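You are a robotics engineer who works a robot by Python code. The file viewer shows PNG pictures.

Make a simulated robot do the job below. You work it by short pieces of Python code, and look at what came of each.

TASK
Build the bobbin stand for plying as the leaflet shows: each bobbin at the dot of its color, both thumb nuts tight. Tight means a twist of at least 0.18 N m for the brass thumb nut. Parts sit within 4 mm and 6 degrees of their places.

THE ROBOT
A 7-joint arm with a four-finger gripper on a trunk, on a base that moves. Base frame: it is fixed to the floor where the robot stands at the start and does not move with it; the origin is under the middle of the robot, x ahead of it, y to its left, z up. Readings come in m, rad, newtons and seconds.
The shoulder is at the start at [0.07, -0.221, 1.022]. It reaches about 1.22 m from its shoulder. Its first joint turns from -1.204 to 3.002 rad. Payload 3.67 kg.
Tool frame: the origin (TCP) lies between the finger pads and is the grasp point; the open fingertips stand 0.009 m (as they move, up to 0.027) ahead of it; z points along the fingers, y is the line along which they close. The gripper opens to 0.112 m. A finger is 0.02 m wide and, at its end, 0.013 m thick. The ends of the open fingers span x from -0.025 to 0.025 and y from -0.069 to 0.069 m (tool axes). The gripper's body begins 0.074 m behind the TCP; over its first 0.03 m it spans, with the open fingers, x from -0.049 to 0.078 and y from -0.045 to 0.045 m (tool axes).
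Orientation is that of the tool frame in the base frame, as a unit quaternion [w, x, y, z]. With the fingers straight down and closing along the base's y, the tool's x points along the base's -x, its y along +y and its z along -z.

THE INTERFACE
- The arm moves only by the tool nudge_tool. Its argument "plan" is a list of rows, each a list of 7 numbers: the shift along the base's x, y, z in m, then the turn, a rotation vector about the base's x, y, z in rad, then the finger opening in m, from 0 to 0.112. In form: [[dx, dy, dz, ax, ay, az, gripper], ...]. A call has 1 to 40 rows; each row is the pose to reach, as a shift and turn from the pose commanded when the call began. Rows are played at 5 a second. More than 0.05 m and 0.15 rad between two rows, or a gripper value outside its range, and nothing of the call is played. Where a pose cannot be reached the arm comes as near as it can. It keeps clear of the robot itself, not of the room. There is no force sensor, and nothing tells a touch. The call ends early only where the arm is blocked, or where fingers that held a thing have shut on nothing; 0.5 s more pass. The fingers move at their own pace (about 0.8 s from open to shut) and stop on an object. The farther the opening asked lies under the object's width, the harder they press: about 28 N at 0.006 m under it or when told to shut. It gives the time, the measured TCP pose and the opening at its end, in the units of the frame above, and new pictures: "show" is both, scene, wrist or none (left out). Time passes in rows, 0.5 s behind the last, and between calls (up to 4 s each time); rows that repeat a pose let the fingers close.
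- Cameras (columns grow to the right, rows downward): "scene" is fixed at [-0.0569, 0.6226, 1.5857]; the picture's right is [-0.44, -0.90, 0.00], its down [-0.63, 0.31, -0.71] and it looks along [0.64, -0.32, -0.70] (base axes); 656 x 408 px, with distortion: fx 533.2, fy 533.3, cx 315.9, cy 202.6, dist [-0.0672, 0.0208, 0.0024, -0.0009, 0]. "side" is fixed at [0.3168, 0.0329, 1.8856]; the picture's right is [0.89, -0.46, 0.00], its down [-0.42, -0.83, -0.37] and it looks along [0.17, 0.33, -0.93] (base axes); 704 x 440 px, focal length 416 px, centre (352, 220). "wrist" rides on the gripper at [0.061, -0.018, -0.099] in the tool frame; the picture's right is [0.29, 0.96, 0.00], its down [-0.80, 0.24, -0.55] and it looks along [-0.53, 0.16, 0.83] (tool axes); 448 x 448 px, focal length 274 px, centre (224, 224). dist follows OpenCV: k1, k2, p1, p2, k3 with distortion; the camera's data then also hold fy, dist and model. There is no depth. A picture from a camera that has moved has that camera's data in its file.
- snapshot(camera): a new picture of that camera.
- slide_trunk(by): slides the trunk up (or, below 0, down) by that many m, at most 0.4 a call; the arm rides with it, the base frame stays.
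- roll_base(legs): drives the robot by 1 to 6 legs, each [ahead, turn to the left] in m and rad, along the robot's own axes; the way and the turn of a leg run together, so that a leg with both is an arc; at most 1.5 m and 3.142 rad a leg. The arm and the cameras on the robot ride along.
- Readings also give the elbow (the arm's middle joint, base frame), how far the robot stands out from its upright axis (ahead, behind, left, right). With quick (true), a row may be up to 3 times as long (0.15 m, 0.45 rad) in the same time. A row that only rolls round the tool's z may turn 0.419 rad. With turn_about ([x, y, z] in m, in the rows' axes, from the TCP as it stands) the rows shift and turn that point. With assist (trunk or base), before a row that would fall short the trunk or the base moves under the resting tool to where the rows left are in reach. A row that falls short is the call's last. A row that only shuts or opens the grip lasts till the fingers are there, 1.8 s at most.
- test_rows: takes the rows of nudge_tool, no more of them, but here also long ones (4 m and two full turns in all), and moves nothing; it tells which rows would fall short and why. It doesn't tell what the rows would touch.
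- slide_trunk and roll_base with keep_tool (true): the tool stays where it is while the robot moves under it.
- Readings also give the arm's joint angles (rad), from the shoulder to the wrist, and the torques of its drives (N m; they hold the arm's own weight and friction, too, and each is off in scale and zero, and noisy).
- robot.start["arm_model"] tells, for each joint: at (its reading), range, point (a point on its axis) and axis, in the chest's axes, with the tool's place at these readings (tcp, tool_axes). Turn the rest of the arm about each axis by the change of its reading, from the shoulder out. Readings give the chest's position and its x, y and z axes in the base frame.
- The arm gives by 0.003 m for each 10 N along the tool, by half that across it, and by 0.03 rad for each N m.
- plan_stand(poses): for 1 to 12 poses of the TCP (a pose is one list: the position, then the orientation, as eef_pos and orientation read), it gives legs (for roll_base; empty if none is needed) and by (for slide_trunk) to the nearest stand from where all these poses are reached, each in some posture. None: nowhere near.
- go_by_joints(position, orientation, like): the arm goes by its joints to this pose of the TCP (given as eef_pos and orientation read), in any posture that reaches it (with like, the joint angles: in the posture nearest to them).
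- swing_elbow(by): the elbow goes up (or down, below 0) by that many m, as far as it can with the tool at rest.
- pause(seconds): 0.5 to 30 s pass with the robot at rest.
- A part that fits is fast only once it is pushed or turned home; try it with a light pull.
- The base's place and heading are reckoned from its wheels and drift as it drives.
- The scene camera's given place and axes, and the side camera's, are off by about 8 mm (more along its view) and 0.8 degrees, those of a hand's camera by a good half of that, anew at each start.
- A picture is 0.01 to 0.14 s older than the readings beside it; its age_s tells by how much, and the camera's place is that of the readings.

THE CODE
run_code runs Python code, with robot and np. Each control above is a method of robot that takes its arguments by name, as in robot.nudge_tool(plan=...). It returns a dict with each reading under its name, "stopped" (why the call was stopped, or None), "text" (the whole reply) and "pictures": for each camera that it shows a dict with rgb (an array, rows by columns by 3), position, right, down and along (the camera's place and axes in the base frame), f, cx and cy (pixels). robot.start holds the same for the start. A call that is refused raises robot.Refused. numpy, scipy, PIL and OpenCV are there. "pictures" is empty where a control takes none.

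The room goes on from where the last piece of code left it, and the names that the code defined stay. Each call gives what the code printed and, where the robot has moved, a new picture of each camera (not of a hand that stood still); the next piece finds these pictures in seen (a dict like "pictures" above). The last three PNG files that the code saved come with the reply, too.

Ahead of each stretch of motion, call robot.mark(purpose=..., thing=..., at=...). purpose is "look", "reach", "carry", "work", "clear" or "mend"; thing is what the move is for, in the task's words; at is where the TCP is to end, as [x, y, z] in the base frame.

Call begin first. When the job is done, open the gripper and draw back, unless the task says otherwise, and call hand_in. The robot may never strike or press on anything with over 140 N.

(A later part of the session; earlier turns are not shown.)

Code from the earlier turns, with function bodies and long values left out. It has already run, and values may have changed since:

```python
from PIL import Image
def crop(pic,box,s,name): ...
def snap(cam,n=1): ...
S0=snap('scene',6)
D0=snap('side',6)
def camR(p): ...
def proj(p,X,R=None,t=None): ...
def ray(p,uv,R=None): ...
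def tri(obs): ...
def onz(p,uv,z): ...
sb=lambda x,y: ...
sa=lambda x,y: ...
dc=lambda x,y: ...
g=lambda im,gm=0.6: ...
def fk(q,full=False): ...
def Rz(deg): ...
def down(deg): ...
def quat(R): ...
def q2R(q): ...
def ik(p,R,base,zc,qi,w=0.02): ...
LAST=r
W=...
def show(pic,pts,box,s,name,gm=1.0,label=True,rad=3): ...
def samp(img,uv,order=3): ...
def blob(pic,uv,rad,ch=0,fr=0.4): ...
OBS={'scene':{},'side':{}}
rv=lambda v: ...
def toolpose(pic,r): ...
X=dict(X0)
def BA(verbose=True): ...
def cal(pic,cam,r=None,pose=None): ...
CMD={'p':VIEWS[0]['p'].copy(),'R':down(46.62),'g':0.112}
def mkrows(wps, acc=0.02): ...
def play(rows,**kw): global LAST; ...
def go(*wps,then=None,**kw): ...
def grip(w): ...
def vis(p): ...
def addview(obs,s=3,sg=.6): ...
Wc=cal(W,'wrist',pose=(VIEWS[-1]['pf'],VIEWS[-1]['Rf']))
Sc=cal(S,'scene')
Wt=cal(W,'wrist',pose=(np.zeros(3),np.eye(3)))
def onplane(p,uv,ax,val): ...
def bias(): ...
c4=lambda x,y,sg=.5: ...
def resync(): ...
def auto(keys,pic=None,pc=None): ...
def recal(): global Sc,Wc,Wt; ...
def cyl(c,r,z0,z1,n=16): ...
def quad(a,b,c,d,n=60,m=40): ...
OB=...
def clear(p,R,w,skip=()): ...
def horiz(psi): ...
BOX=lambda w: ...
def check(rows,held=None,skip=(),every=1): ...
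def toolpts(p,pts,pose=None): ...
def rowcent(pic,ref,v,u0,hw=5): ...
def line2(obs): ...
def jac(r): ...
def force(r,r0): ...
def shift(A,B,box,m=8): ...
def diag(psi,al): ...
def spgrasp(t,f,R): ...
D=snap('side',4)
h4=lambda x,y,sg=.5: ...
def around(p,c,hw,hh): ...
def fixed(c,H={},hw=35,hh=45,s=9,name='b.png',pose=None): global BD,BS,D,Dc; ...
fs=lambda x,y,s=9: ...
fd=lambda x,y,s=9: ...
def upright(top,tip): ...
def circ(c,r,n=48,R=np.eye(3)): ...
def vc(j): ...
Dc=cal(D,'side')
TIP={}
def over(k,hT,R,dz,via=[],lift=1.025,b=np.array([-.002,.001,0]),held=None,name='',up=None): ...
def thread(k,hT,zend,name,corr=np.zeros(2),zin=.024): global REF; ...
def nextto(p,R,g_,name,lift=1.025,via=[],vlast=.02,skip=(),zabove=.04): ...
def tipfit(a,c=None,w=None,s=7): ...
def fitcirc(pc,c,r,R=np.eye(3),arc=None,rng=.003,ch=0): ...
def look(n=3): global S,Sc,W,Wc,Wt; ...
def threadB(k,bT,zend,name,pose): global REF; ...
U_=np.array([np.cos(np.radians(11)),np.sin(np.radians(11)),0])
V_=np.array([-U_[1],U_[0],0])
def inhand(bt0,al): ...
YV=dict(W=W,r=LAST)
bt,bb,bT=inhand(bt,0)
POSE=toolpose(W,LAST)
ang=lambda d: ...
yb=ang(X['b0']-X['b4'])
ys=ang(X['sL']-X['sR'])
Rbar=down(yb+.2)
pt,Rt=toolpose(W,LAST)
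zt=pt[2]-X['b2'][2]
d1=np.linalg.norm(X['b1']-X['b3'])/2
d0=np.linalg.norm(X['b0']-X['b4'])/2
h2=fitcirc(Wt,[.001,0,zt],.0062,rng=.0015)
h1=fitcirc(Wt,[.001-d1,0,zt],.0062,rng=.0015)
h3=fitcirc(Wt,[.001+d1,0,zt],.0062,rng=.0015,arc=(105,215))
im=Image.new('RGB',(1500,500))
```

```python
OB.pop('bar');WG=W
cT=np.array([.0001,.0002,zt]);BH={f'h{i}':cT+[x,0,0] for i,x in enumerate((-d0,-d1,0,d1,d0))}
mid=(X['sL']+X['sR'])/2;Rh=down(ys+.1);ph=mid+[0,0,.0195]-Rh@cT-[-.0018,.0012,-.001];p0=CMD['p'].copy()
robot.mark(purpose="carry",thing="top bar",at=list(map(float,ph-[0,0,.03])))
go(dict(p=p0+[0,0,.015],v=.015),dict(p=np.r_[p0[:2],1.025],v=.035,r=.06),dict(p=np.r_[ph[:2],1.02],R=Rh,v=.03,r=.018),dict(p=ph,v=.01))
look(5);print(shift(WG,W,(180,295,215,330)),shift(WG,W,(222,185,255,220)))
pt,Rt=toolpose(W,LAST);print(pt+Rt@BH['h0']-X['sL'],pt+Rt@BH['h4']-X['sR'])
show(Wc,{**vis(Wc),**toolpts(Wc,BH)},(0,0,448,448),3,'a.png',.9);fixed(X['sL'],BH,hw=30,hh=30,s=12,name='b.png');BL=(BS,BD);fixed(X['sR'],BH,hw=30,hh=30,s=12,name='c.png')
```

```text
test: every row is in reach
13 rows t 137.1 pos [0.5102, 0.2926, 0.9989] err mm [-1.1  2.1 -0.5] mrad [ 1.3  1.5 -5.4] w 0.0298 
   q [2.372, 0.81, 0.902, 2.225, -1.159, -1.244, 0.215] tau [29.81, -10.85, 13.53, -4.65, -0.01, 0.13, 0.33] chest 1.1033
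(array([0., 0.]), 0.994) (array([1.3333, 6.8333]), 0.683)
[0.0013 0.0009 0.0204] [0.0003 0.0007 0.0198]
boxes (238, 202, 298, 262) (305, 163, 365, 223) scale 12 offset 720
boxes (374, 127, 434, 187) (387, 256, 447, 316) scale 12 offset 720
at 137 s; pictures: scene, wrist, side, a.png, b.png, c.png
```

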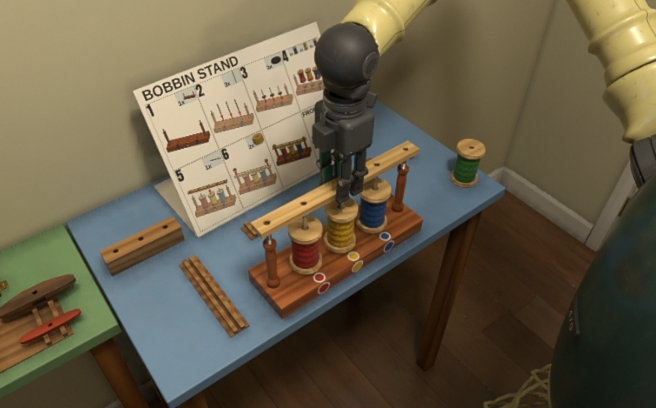

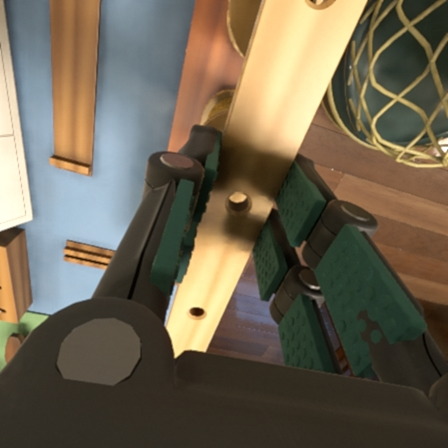

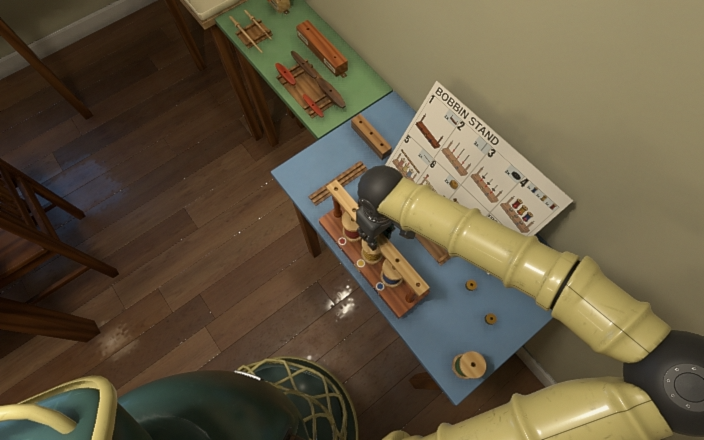

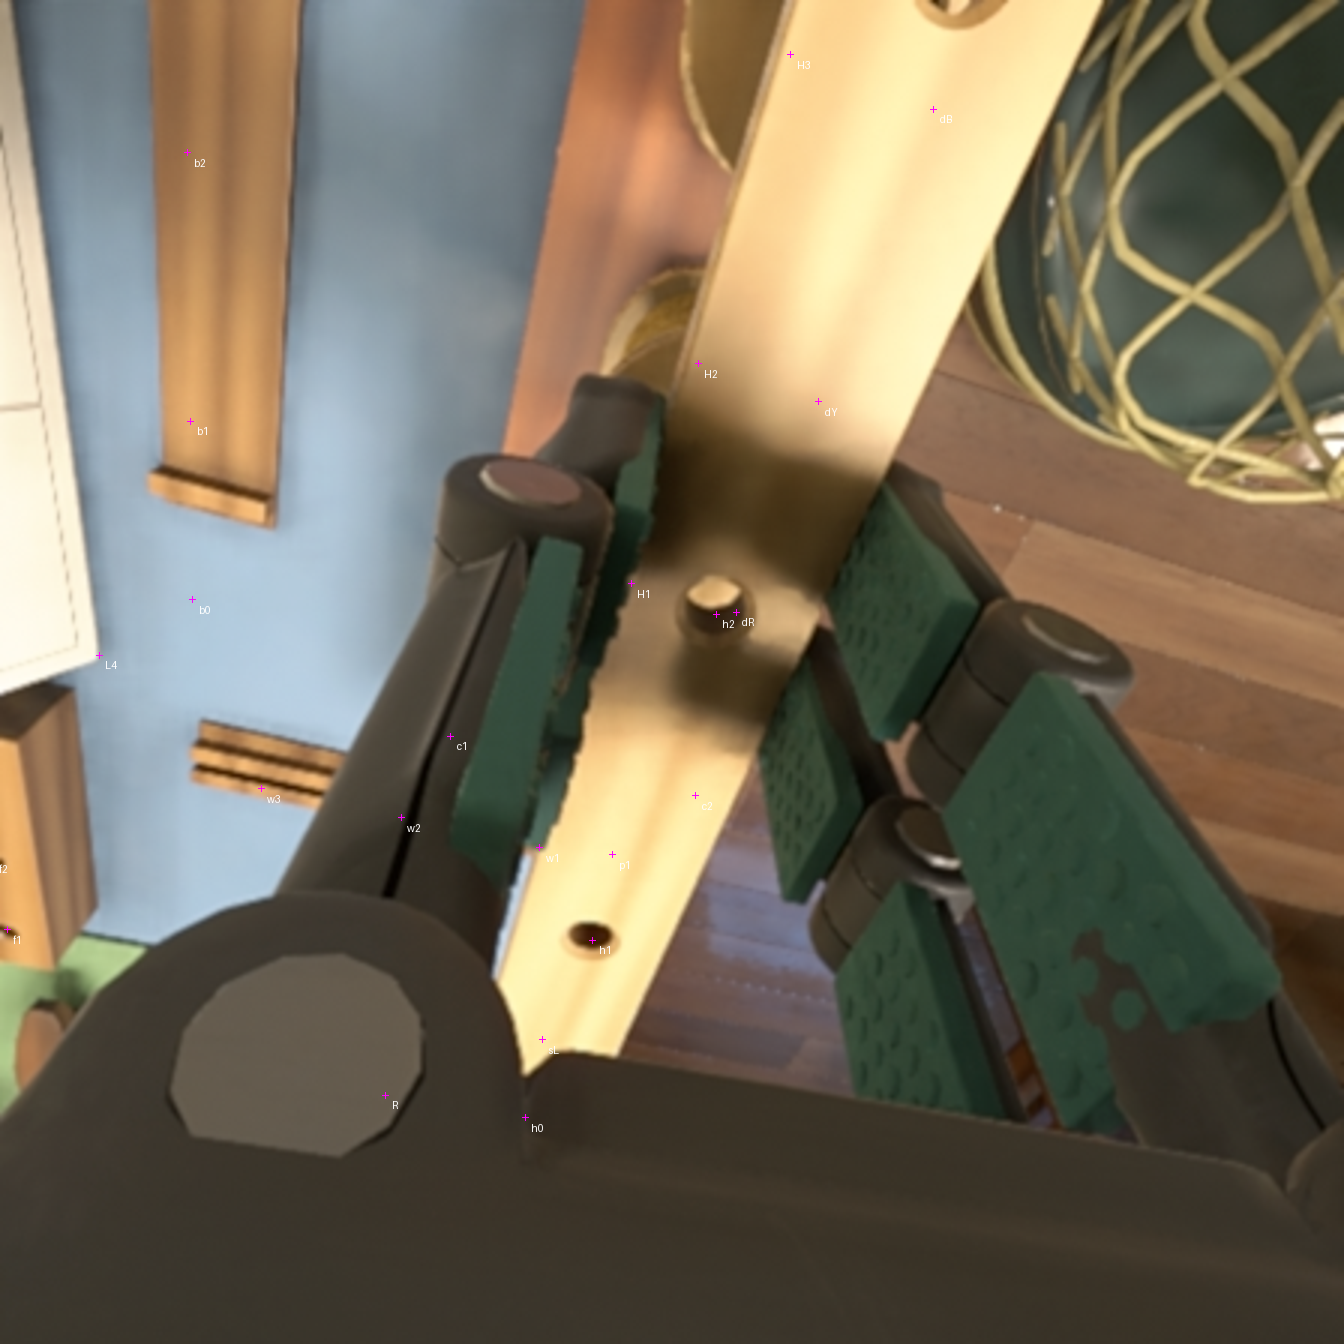

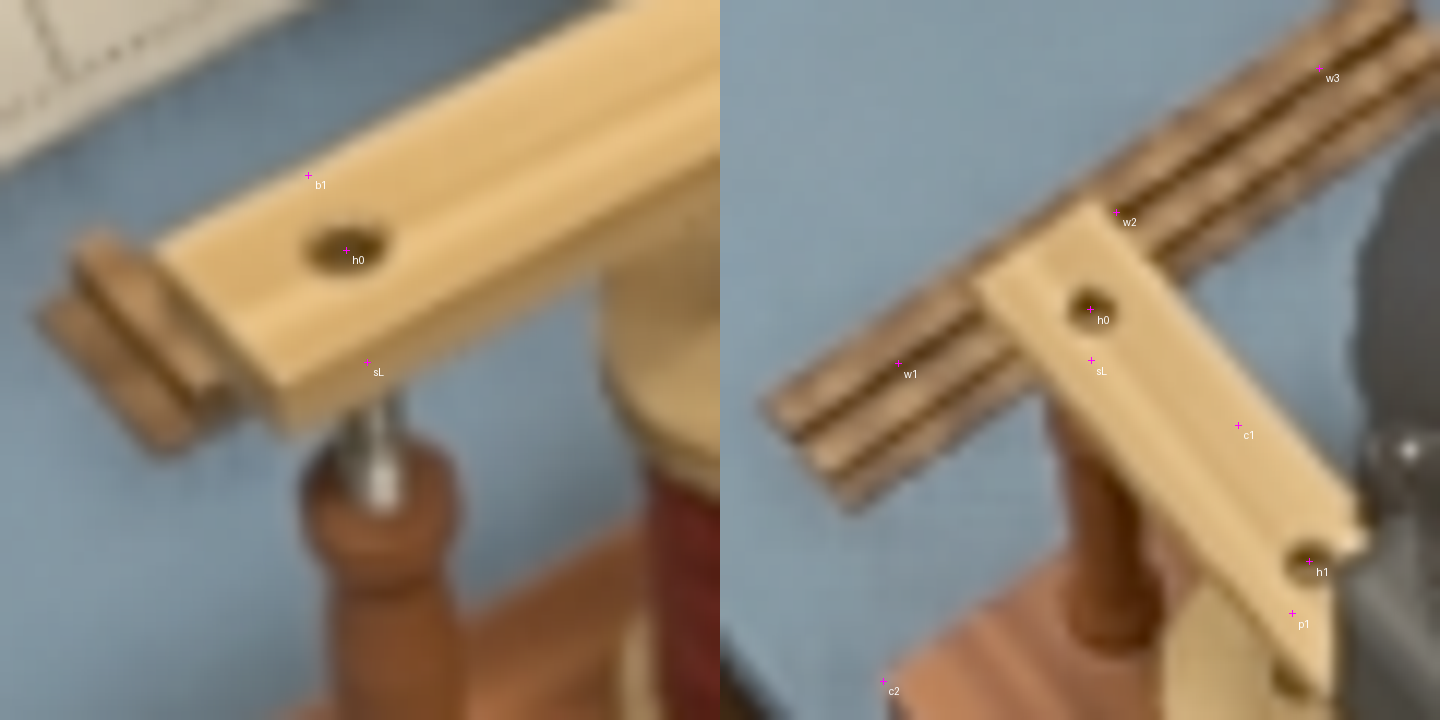

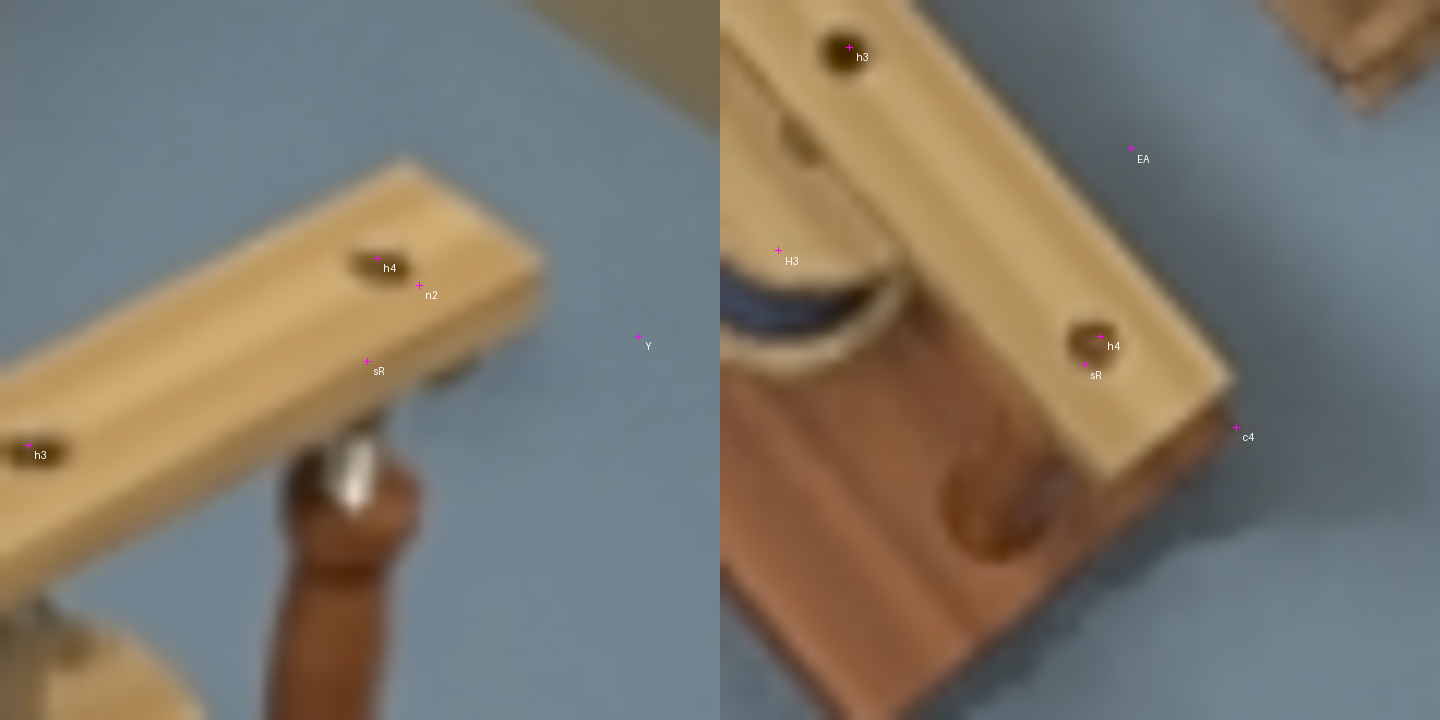

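```python
def barholes():
    global D,Dc
    D=snap('side',6);Dc=cal(D,'side');pt,Rt=toolpose(W,LAST);out={}
    for k,ref in(('h0','sL'),('h3','H3'),('h4','sR')):
        x=pt+Rt@BH[k];a=blob(S,proj(Sc,x),2.8);b=blob(D,proj(Dc,x),2.2,fr=.3);q,r=tri([(Sc,a),(Dc,b)]);out[k]=q
        print(k,np.round((q-X[ref])*1e3,1),'by readings',np.round((x-X[ref])*1e3,1),np.round(r,1).tolist())
    return out
hb=barholes()
print('stand shift',shift(S0,S,(310,270,332,296)),shift(S0,S,(378,236,398,254)),shift(D0,D,(336,236,347,247)),shift(D0,D,(374,282,385,292)))
for k in('sL','sR','H1','H2','H3'):print(k,np.round((tri([(Sc,OBS['scene'][k][0]),(Dc,OBS['side'][k][0])])[0]-X[k])*1e3,1))
```

```text
h0 [ 1.5  0.8 20.3] by readings [ 1.3  0.9 20.4] [[-0.0, -0.0], [-0.0, 0.0]]
h3 [ -0.9   0.4 150.6] by readings [  0.3   0.8 151.3] [[0.0, 0.0], [0.0, -0.0]]
h4 [-1.4  0.4 18.8] by readings [ 0.3  0.7 19.8] [[0.2, 0.1], [0.1, -0.2]]
stand shift (array([0.    , 0.1667]), 0.899) (array([0., 0.]), 0.966) (array([0., 0.]), 0.968) (array([0., 0.]), 0.956)
sL [0.3 0.  0.7]
sR [-0.3  0.2 -0.6]
H1 [-0.4 -0.  -0.2]
H2 [ 0.   0.1 -0.5]
H3 [-0.   0.1  0. ]
at 137 s; pictures: none, as the robot has not moved
```

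```python
REF=LAST;p1=CMD['p']+[0,-.0006,0];Rn=rv([0,0,.006])@CMD['R']
robot.mark(purpose="work",thing="top bar onto studs and spindles",at=list(map(float,p1-[0,0,.032])))
go(dict(p=p1-[0,0,.003],R=Rn,v=.004),dict(p=p1-[0,0,.0145],v=.004));force(LAST,REF)
look(4);print(shift(WG,W,(180,295,215,330)));hb=barholes()
fixed(X['sL'],BH,hw=30,hh=30,s=9,name='b.png');fixed(X['sR'],BH,hw=30,hh=30,s=9,name='c.png')
```

```text
4 rows t 138.2 pos [0.5115, 0.2905, 0.9846] err mm [ 0.2  0.6 -0.3] mrad [ 1.3  1.5 -7.3] w 0.0298 
   q [2.36, 0.808, 0.887, 2.234, -1.18, -1.225, 0.218] tau [31.16, -11.25, 13.14, -5.94, -0.18, -0.06, 0.28] chest 1.1033
   F on tool [-1.4  0.3 -1.2] dtau [ 1.35 -0.4  -0.39 -1.29 -0.17 -0.19 -0.05]
(array([ 0.1667, -0.1667]), 0.997)
h0 [ 0.8 -0.   6.8] by readings [ 1.3 -0.8  5.5] [[-0.4, -0.2], [-0.1, 0.3]]
h3 [ -0.2  -0.6 136.7] by readings [  1.4  -0.7 136.6] [[0.1, 0.1], [0.0, -0.1]]
h4 [-0.3 -0.8  5.4] by readings [ 1.7 -0.7  5.2] [[0.0, 0.0], [0.0, -0.0]]
boxes (238, 202, 298, 262) (305, 163, 365, 223) scale 9 offset 540
boxes (374, 127, 434, 187) (387, 256, 447, 316) scale 9 offset 540
at 138 s; pictures: scene, wrist, side, b.png, c.png
```

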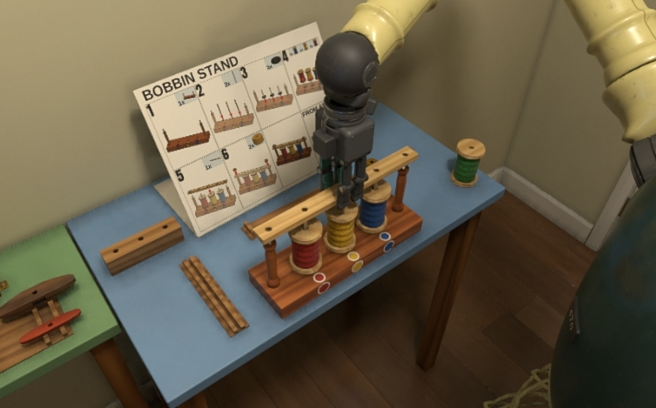

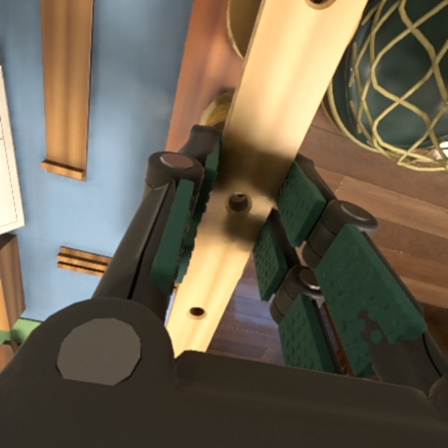

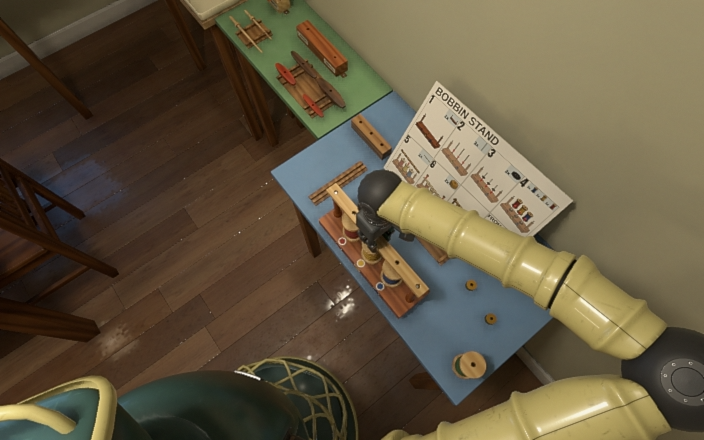

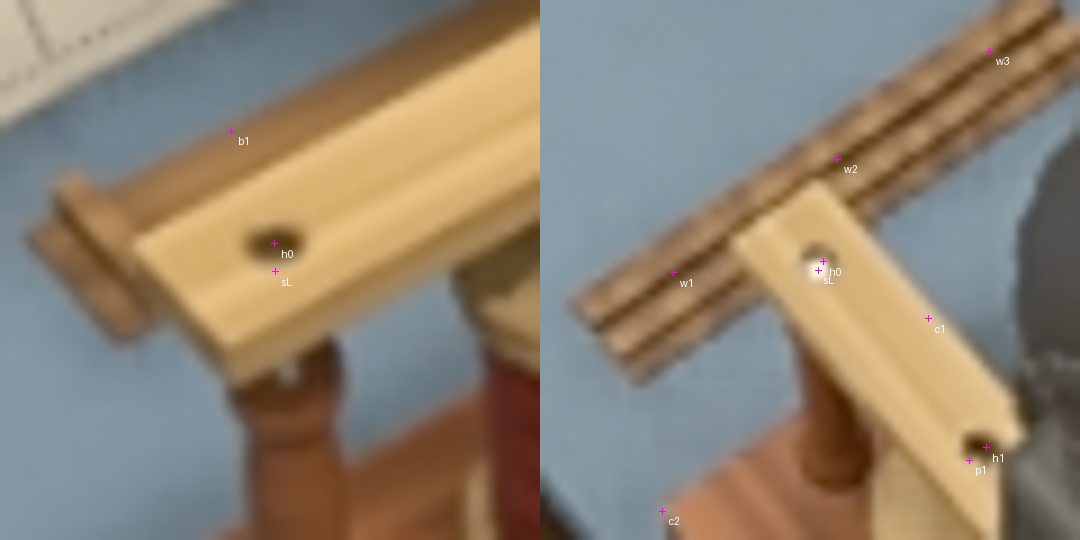

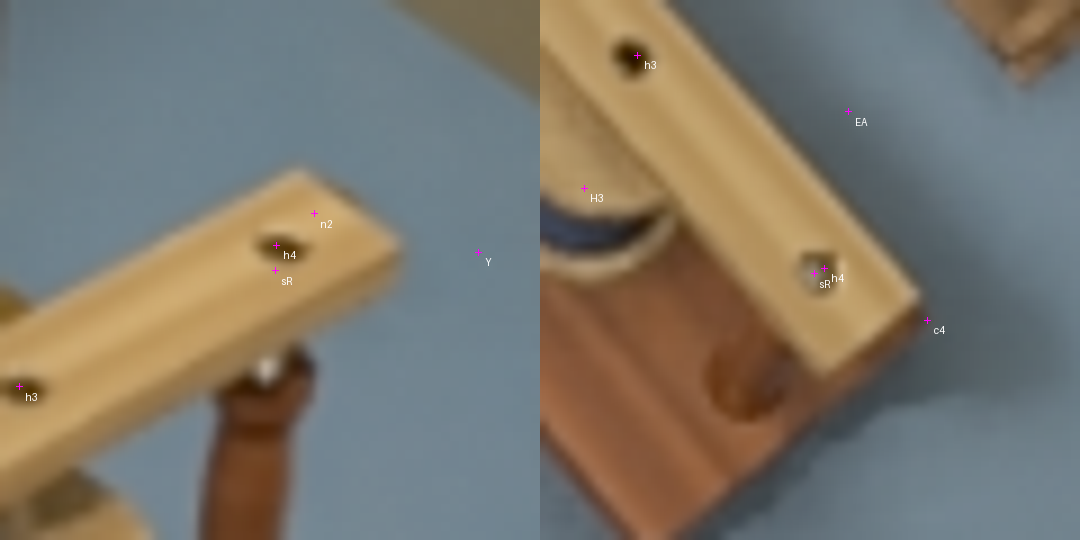

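```python
go(dict(p=CMD['p']+[-.0005,0,-.009],v=.004));F=force(LAST,REF)
if F[2]<4:
    go(dict(p=CMD['p']+[0,0,-.0115],v=.005));F=force(LAST,REF)
look(4);print(shift(WG,W,(180,295,215,330)));pt,Rt=toolpose(W,LAST);print(pt+Rt@BH['h0'],pt+Rt@BH['h4'])
fixed(X['sL'],BH,hw=30,hh=30,s=9,name='b.png');fixed(X['sR'],BH,hw=30,hh=30,s=9,name='c.png')
```

```text
3 rows t 139.0 pos [0.5099, 0.2902, 0.9742] err mm [-0.9  0.3 -1.7] mrad [-0.  -0.  -5.7] w 0.0298 
   q [2.349, 0.805, 0.878, 2.238, -1.194, -1.208, 0.223] tau [30.72, -11.79, 12.77, -3.73, -0.01, -0.05, 0.32] chest 1.1033
   F on tool [-0.   0.9  0.7] dtau [ 0.91 -0.94 -0.76  0.92  0.   -0.18 -0.01]
3 rows t 139.8 pos [0.5095, 0.2912, 0.9649] err mm [-1.3  1.3  0.5] mrad [-1.3 -1.6 -5.7] w 0.0298 
   q [2.334, 0.803, 0.876, 2.244, -1.215, -1.201, 0.234] tau [29.49, -11.78, 11.99, -3.58, 0.29, 0.38, 0.24] chest 1.1031
   F on tool [ 1.6 -0.4  3.3] dtau [-0.32 -0.93 -1.54  1.07  0.3   0.25 -0.09]
(array([-0.1667, -0.1667]), 0.835)
[0.4805 0.4366 0.9531] [0.5388 0.147  0.9532]
boxes (238, 202, 298, 262) (305, 163, 365, 223) scale 9 offset 540
boxes (374, 127, 434, 187) (387, 256, 447, 316) scale 9 offset 540
at 140 s; pictures: scene, wrist, side, b.png, c.png
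```

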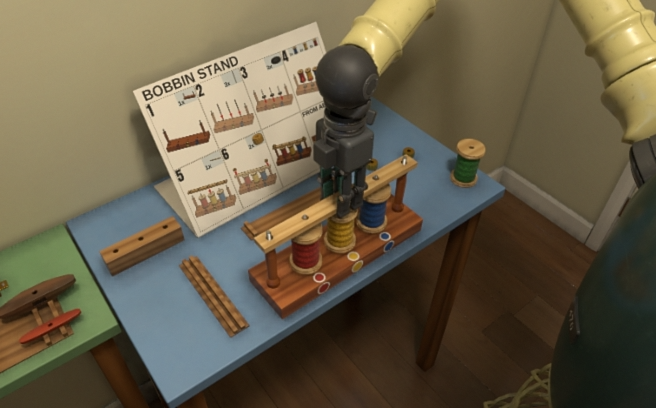

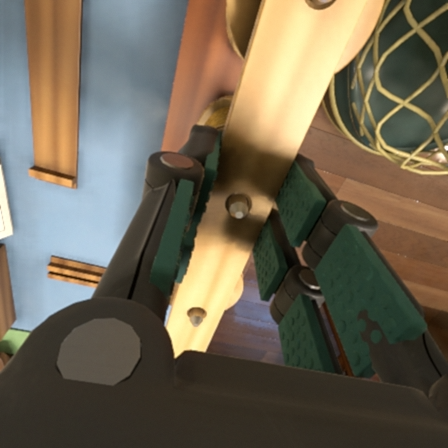

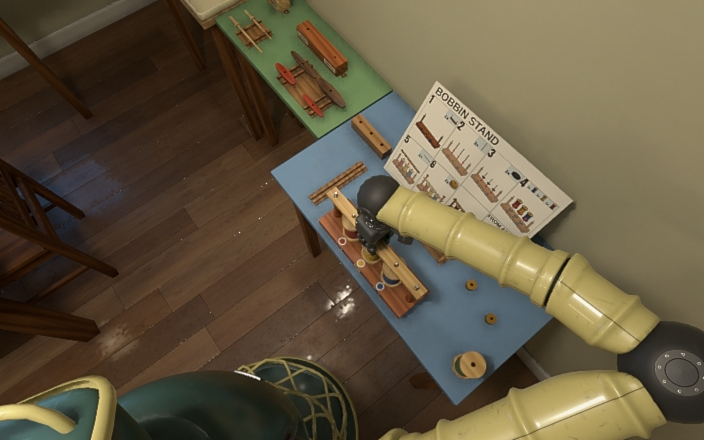

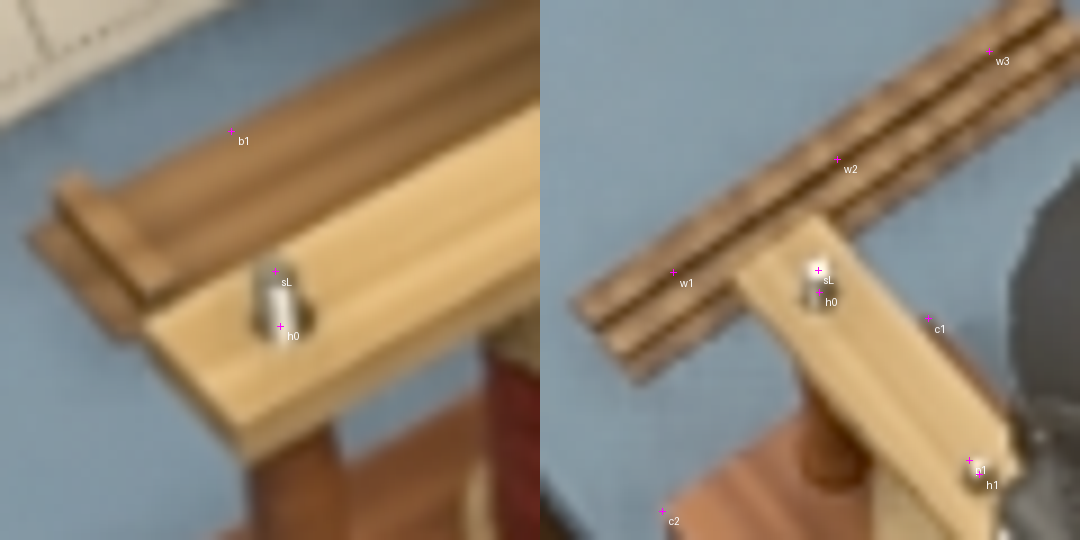

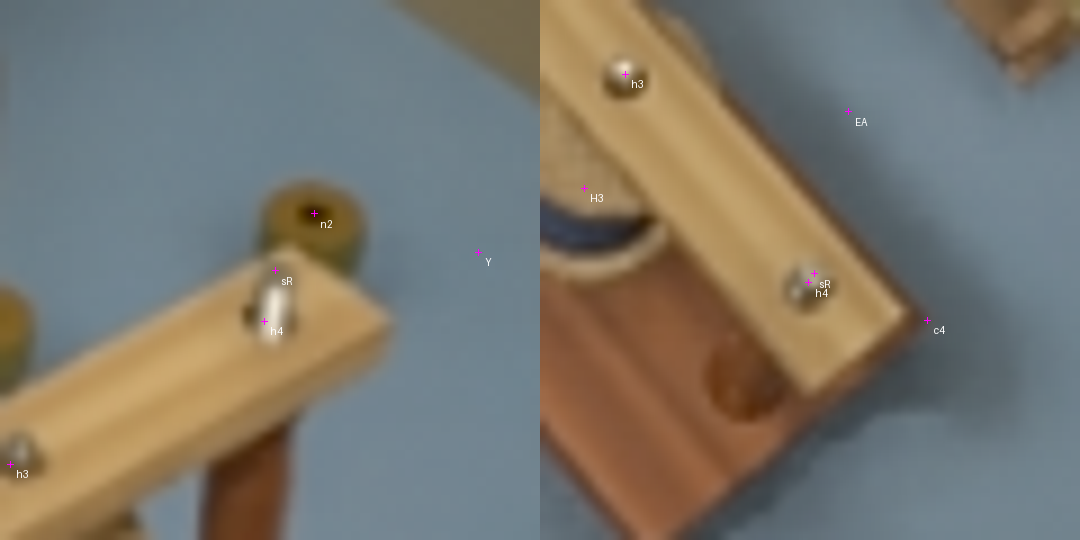

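```python
go(dict(p=CMD['p']+[0,0,-.002],v=.004));F=force(LAST,REF);assert F[2]>5
robot.mark(purpose="clear",thing="top bar",at=list(map(float,CMD['p'])))
go(dict(p=CMD['p']+[0,0,.0025]),then=.048)
a_,b_=X['sL']*[1,1,0]+V_*.018+[0,0,.954],X['sR']*[1,1,0]-V_*.018+[0,0,.954]
OB['bar']=quad(a_+.015*U_,b_+.015*U_,b_-.015*U_,a_-.015*U_,120,5)
RN=down(180)
nextto(X['n1']+[0,0,.045]-[-.0018,.0012,-.0005],RN,.046,'first thumb nut',lift=1.02,skip=['sp2','Y','bar'],zabove=.03)
pt,Rt=toolpose(W,LAST);print(Rt.T@(X['n1']-pt),X['n1'],LAST['elbow'])
show(Wc,{**vis(Wc),'a':proj(Wc,circ(X['n1'],.014)),'b':proj(Wc,circ(X['n2'],.014))},(0,0,448,448),3,'a.png',.9)
```

```text
1 rows t 140.2 pos [0.5094, 0.2912, 0.9648] err mm [-1.4  1.3  2.4] mrad [-1.3 -1.6 -5.7] w 0.0298 
   q [2.334, 0.803, 0.874, 2.244, -1.216, -1.199, 0.234] tau [25.43, -12.2, 9.54, -3.0, 0.01, 0.13, 0.3] chest 1.1025
   F on tool [ 0.1 -0.  10. ] dtau [-4.38 -1.35 -3.99  1.65  0.02  0.   -0.03]
2 rows t 140.9 pos [0.5076, 0.2905, 0.9634] err mm [-3.2  0.6 -1.5] mrad [-1.3 -1.6 -5.7] w 0.0484 
   q [2.334, 0.801, 0.874, 2.246, -1.218, -1.197, 0.237] tau [30.9, -10.61, 12.88, -3.87, 0.01, 0.0, 0.23] chest 1.1022
[((0.029, 'sp3', 'fing'), 3), ((0.0293, 'sp3', 'fing'), 4), ((0.0303, 'sp3', 'fing'), 5), ((0.0319, 'B', 'fing'), 0)]
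18 rows t 144.9 pos [0.7031, 0.103, 0.8596] err mm [-1.3 -0.2 -0.4] mrad [4. 0. 2.] w 0.0458 
   q [2.278, 1.377, 0.75, 2.164, -1.534, -1.396, -1.6] tau [22.06, -21.15, 15.88, 1.33, -0.14, 0.07, 0.43] chest 1.1024
[-0.0007  0.0006  0.0451] [0.7026 0.1044 0.8145] [0.6526, -0.3699, 1.1628]
at 145 s; pictures: scene, wrist, side, a.png
```

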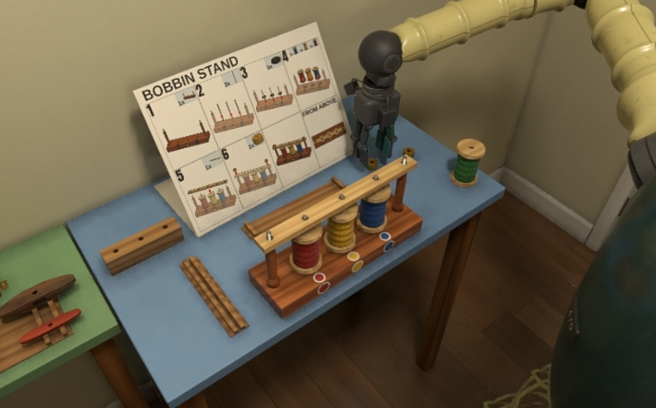

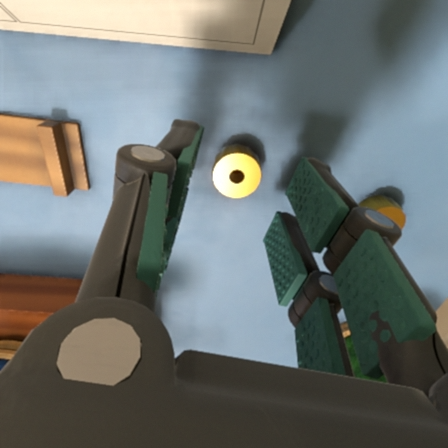

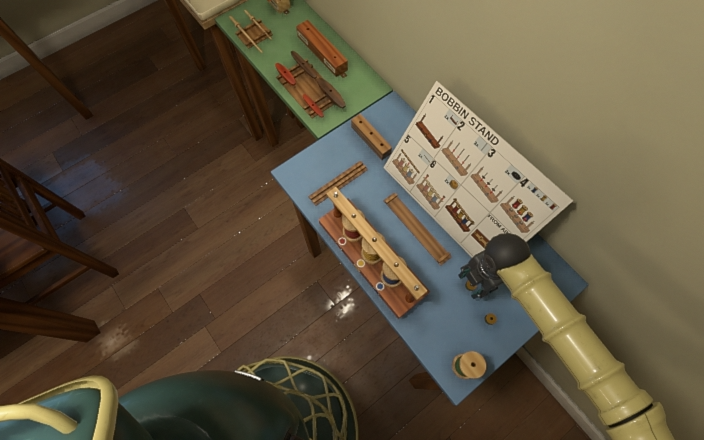

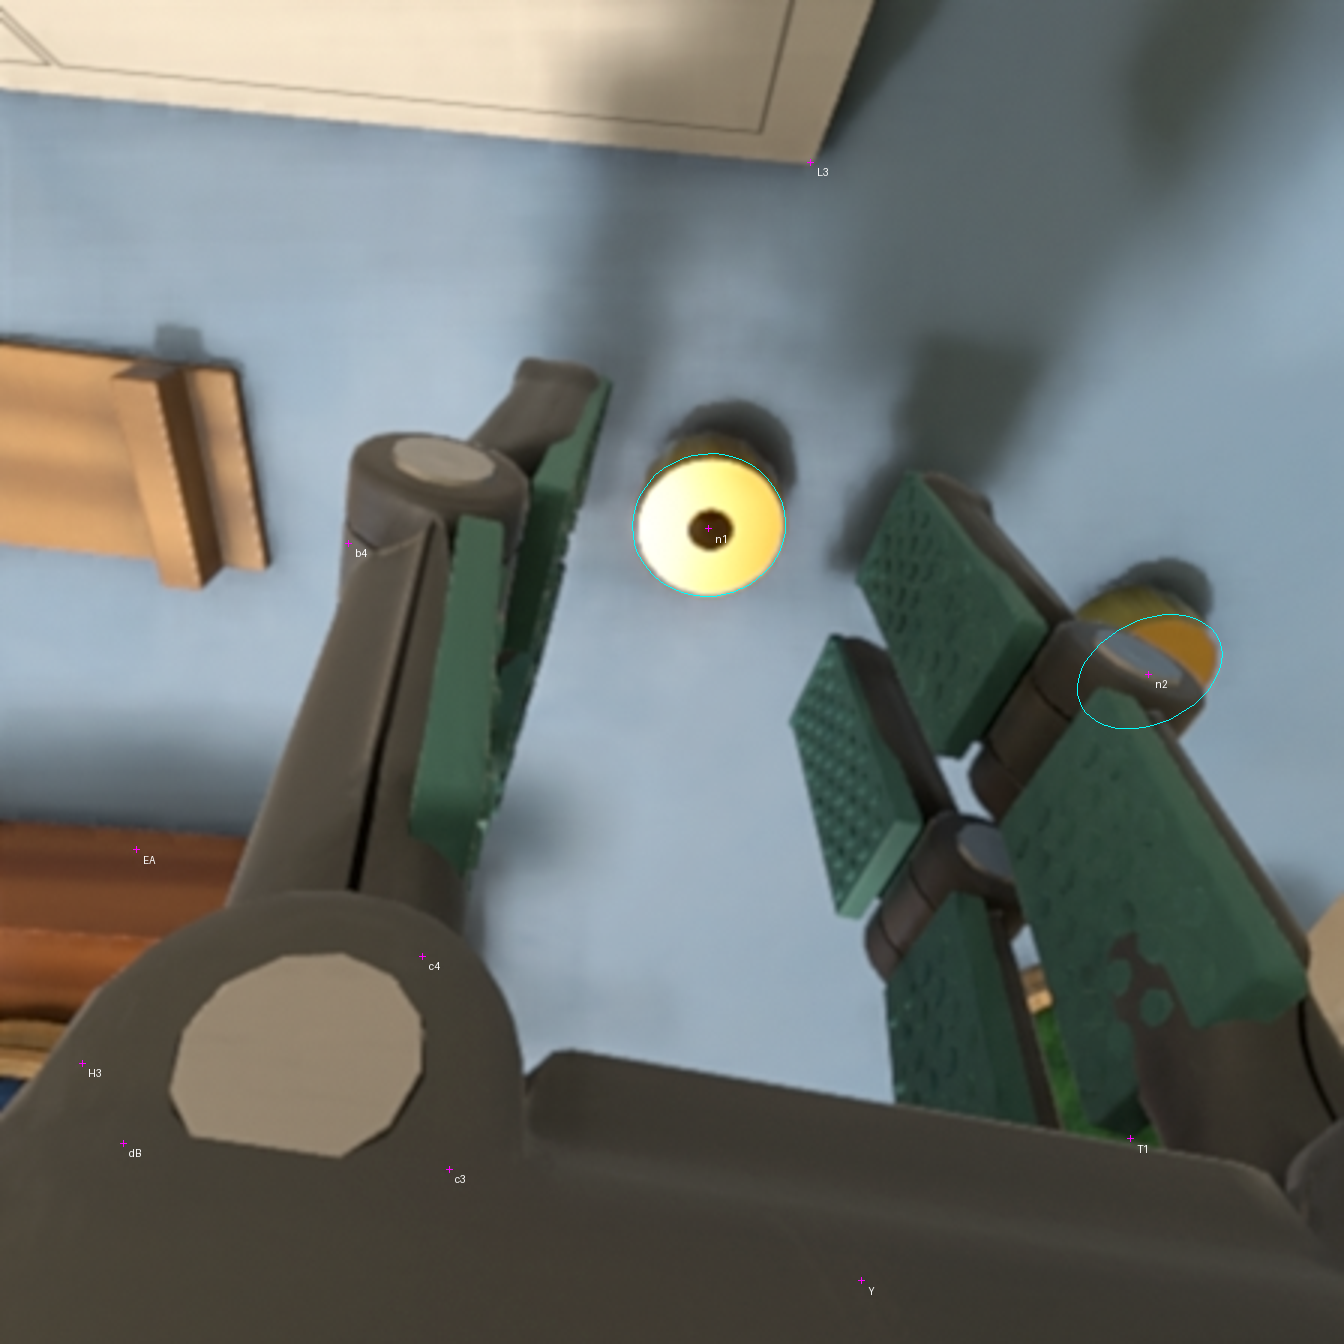

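```python
addview({'n1':(*blob(W,(237,176.5),7.5),.3),'L3':(814/3,165/3,.8)},s=1);BA(False);recal();print(X['n1'],X['n2'],bias())
im=Image.new('RGB',(1500,600))
for i,(A,k) in enumerate([(Wc,'n1'),(vc(5),'n1'),(cal(YV['W'],'wrist',YV['r']),'n2')]):
    bx=around(A,X[k]-[0,0,.007],35,42) if i==0 else [(0,0,71,85),(60,0,131,85)][i-1]
    im.paste(show(A,{'a':proj(A,circ(X[k],.0135)),'b':proj(A,circ(X[k]-[0,0,.014],.0135))},bx,7,None,.7),(500*i,0))
im.save('a.png');fixed(X['H2']+[0,0,.11],hw=90,hh=70,s=4)
```

```text
[0.7026 0.1042 0.8145] [0.6985 0.0083 0.8145] [-0.0011  0.0018 -0.0004]
boxes (251, 130, 431, 270) (284, 170, 464, 310) scale 4 offset 720
at 145 s; pictures: a.png, b.png
```

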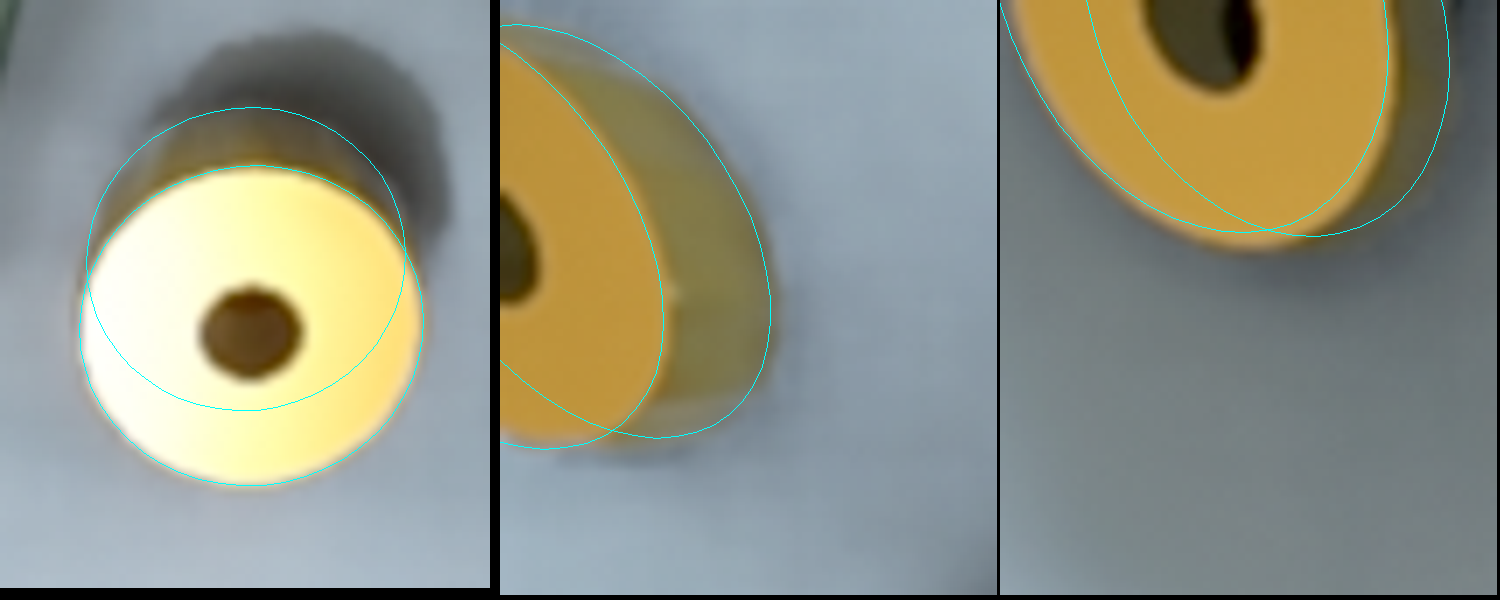

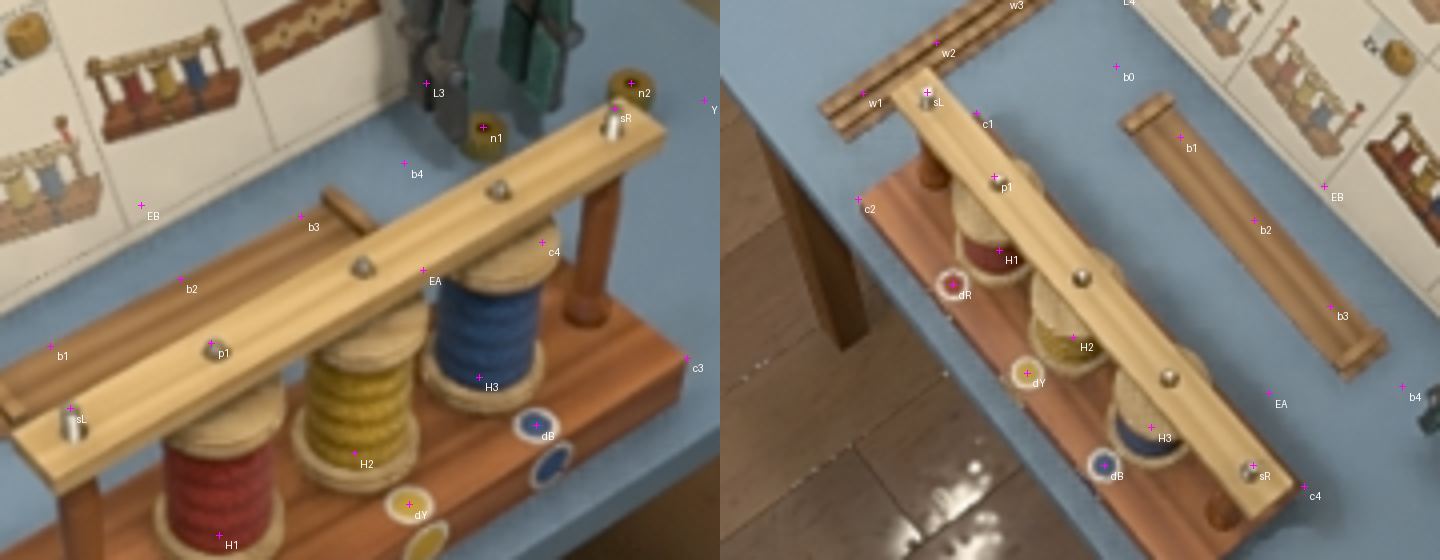

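```python
pn=X['n1']+[0,0,.016];REF=LAST
robot.mark(purpose="reach",thing="first thumb nut",at=list(map(float,pn)))
go(dict(p=pn-bias(),v=.015),then=.015);force(LAST,REF);look();assert .022<LAST['width']<.029
pt,Rt=toolpose(W,LAST);zt=pt[2]-X['n1'][2];nT=fitcirc(Wt,[0,0,zt],.0041,rng=.003);print(nT,fitcirc(Wt,nT,.0135,rng=.001))
RS=down(250);ph=X['sL']+[0,0,.0205]-RS@nT-[-.002,.0012,-.0005];p0=CMD['p'].copy()
wps=[dict(p=p0+[0,0,.015],v=.02),dict(p=np.r_[p0[:2],1.02],v=.04,r=.07),dict(p=np.r_[ph[:2],1.03],R=RS,v=.04,r=.02),dict(p=ph,v=.01)]
rows=mkrows(wps);check(rows,every=2);t=robot.test_rows(plan=rows)['text'];print(t);assert t.startswith('every row is in reach')
robot.mark(purpose="carry",thing="first thumb nut",at=list(map(float,ph)))
play(rows);print(LAST['text']);look(4)
nT=fitcirc(Wt,nT,.0041,rng=.002);print(nT,fitcirc(Wt,nT,.0135,rng=.001));pt,Rt=toolpose(W,LAST);print(pt+Rt@nT-X['sL'])
NH={'t':circ(nT,.0135),'b':circ(nT+[0,0,.014],.0135),'n':nT}
show(Wc,{**vis(Wc),**toolpts(Wc,NH)},(0,0,448,448),3,'a.png',.9);fixed(X['sL'],NH,hw=30,hh=30,s=12)
```

```text
4 rows t 146.4 pos [0.703, 0.1022, 0.8316] err mm [-0.7 -0.3  0.6] mrad [4. 2. 2.] w 0.0261 
   q [2.244, 1.37, 0.719, 2.162, -1.571, -1.342, -1.595] tau [22.59, -20.63, 14.23, 1.65, -0.07, -0.02, 0.31] chest 1.1024
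   F on tool [0.4 0.5 2. ] dtau [ 0.53  0.52 -1.65  0.32  0.07 -0.09 -0.12]
[-0.0004  0.0001  0.0165] [-0.0004  0.0003  0.0165]
0 [0.704 0.102 0.845] [(0.0272, 'leaf', 'cam'), (0.0326, 'leaf', 'fing')] 
2 [0.704 0.102 0.912] [(0.0604, 'leaf', 'cam'), (0.0658, 'leaf', 'fing')] 
4 [0.699 0.109 0.989] [(0.1011, 'leaf', 'cam'), (0.1065, 'leaf', 'fing')] 
6 [0.671 0.152 1.021] [(0.0997, 'bar', 'fing'), (0.1042, 'sR', 'fing')] 
8 [0.628 0.216 1.023] [(0.072, 'bar', 'fing'), (0.0761, 'sp3', 'fing')] 
10 [0.586 0.28  1.025] [(0.0515, 'bar', 'fing'), (0.0534, 'sp2', 'fing')] 
12 [0.544 0.343 1.027] [(0.0454, 'sp1', 'fing'), (0.0462, 'bar', 'fing')] 
14 [0.502 0.407 1.029] [(0.0344, 'sL', 'fing'), (0.0394, 'sp1', 'fing')] 
16 [0.483 0.435 1.022] [(0.0274, 'sL', 'fing'), (0.0414, 'bar', 'fing')] 
18 [0.483 0.436 1.004] [(0.0094, 'sL', 'fing'), (0.0234, 'bar', 'fing')] 
every row is in reach
19 rows t 150.7 pos [0.4812, 0.4369, 1.0038] err mm [-1.6  1.3 -0.6] mrad [ 6.1  1.8 -3.6] w 0.0261 
   q [2.129, 0.586, 1.15, 1.967, -1.171, -1.319, -2.316] tau [39.6, -3.02, 15.03, -5.43, 0.03, 0.14, 0.33] chest 1.1024
clock: 150.7
eef_pos: [0.4812, 0.4369, 1.0038]
orientation: [-0.003, 0.82, 0.572, 0.001]
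width: 0.0261
joint angles: [2.129, 0.586, 1.15, 1.967, -1.171, -1.319, -2.316]
joint torques: [39.6, -3.02, 15.03, -5.43, 0.03, 0.14, 0.33]
elbow: [0.6652, 0.0024, 1.3288]
joints allow a turn about the tool's z of: [6.109, -0.698]
trunk travel left (down, up): [-0.55, 0.29]
robot x, y, heading: [-0.0018, -0.0003, 0.818]
stands out: [0.722, 0.28, 0.3, 0.571]
chest position: [0.0, 0.0005, 1.1024]
chest axes: [[0.6876, 0.7261, -0.0002], [-0.7261, 0.6876, 0.0004], [0.0004, -0.0001, 1.0]]
[-0.0009  0.0005  0.0165] [-0.0001 -0.0002  0.0165]
[ 0.0006 -0.      0.021 ]
boxes (238, 202, 298, 262) (305, 163, 365, 223) scale 12 offset 720
at 151 s; pictures: scene, wrist, side, a.png, b.png
```

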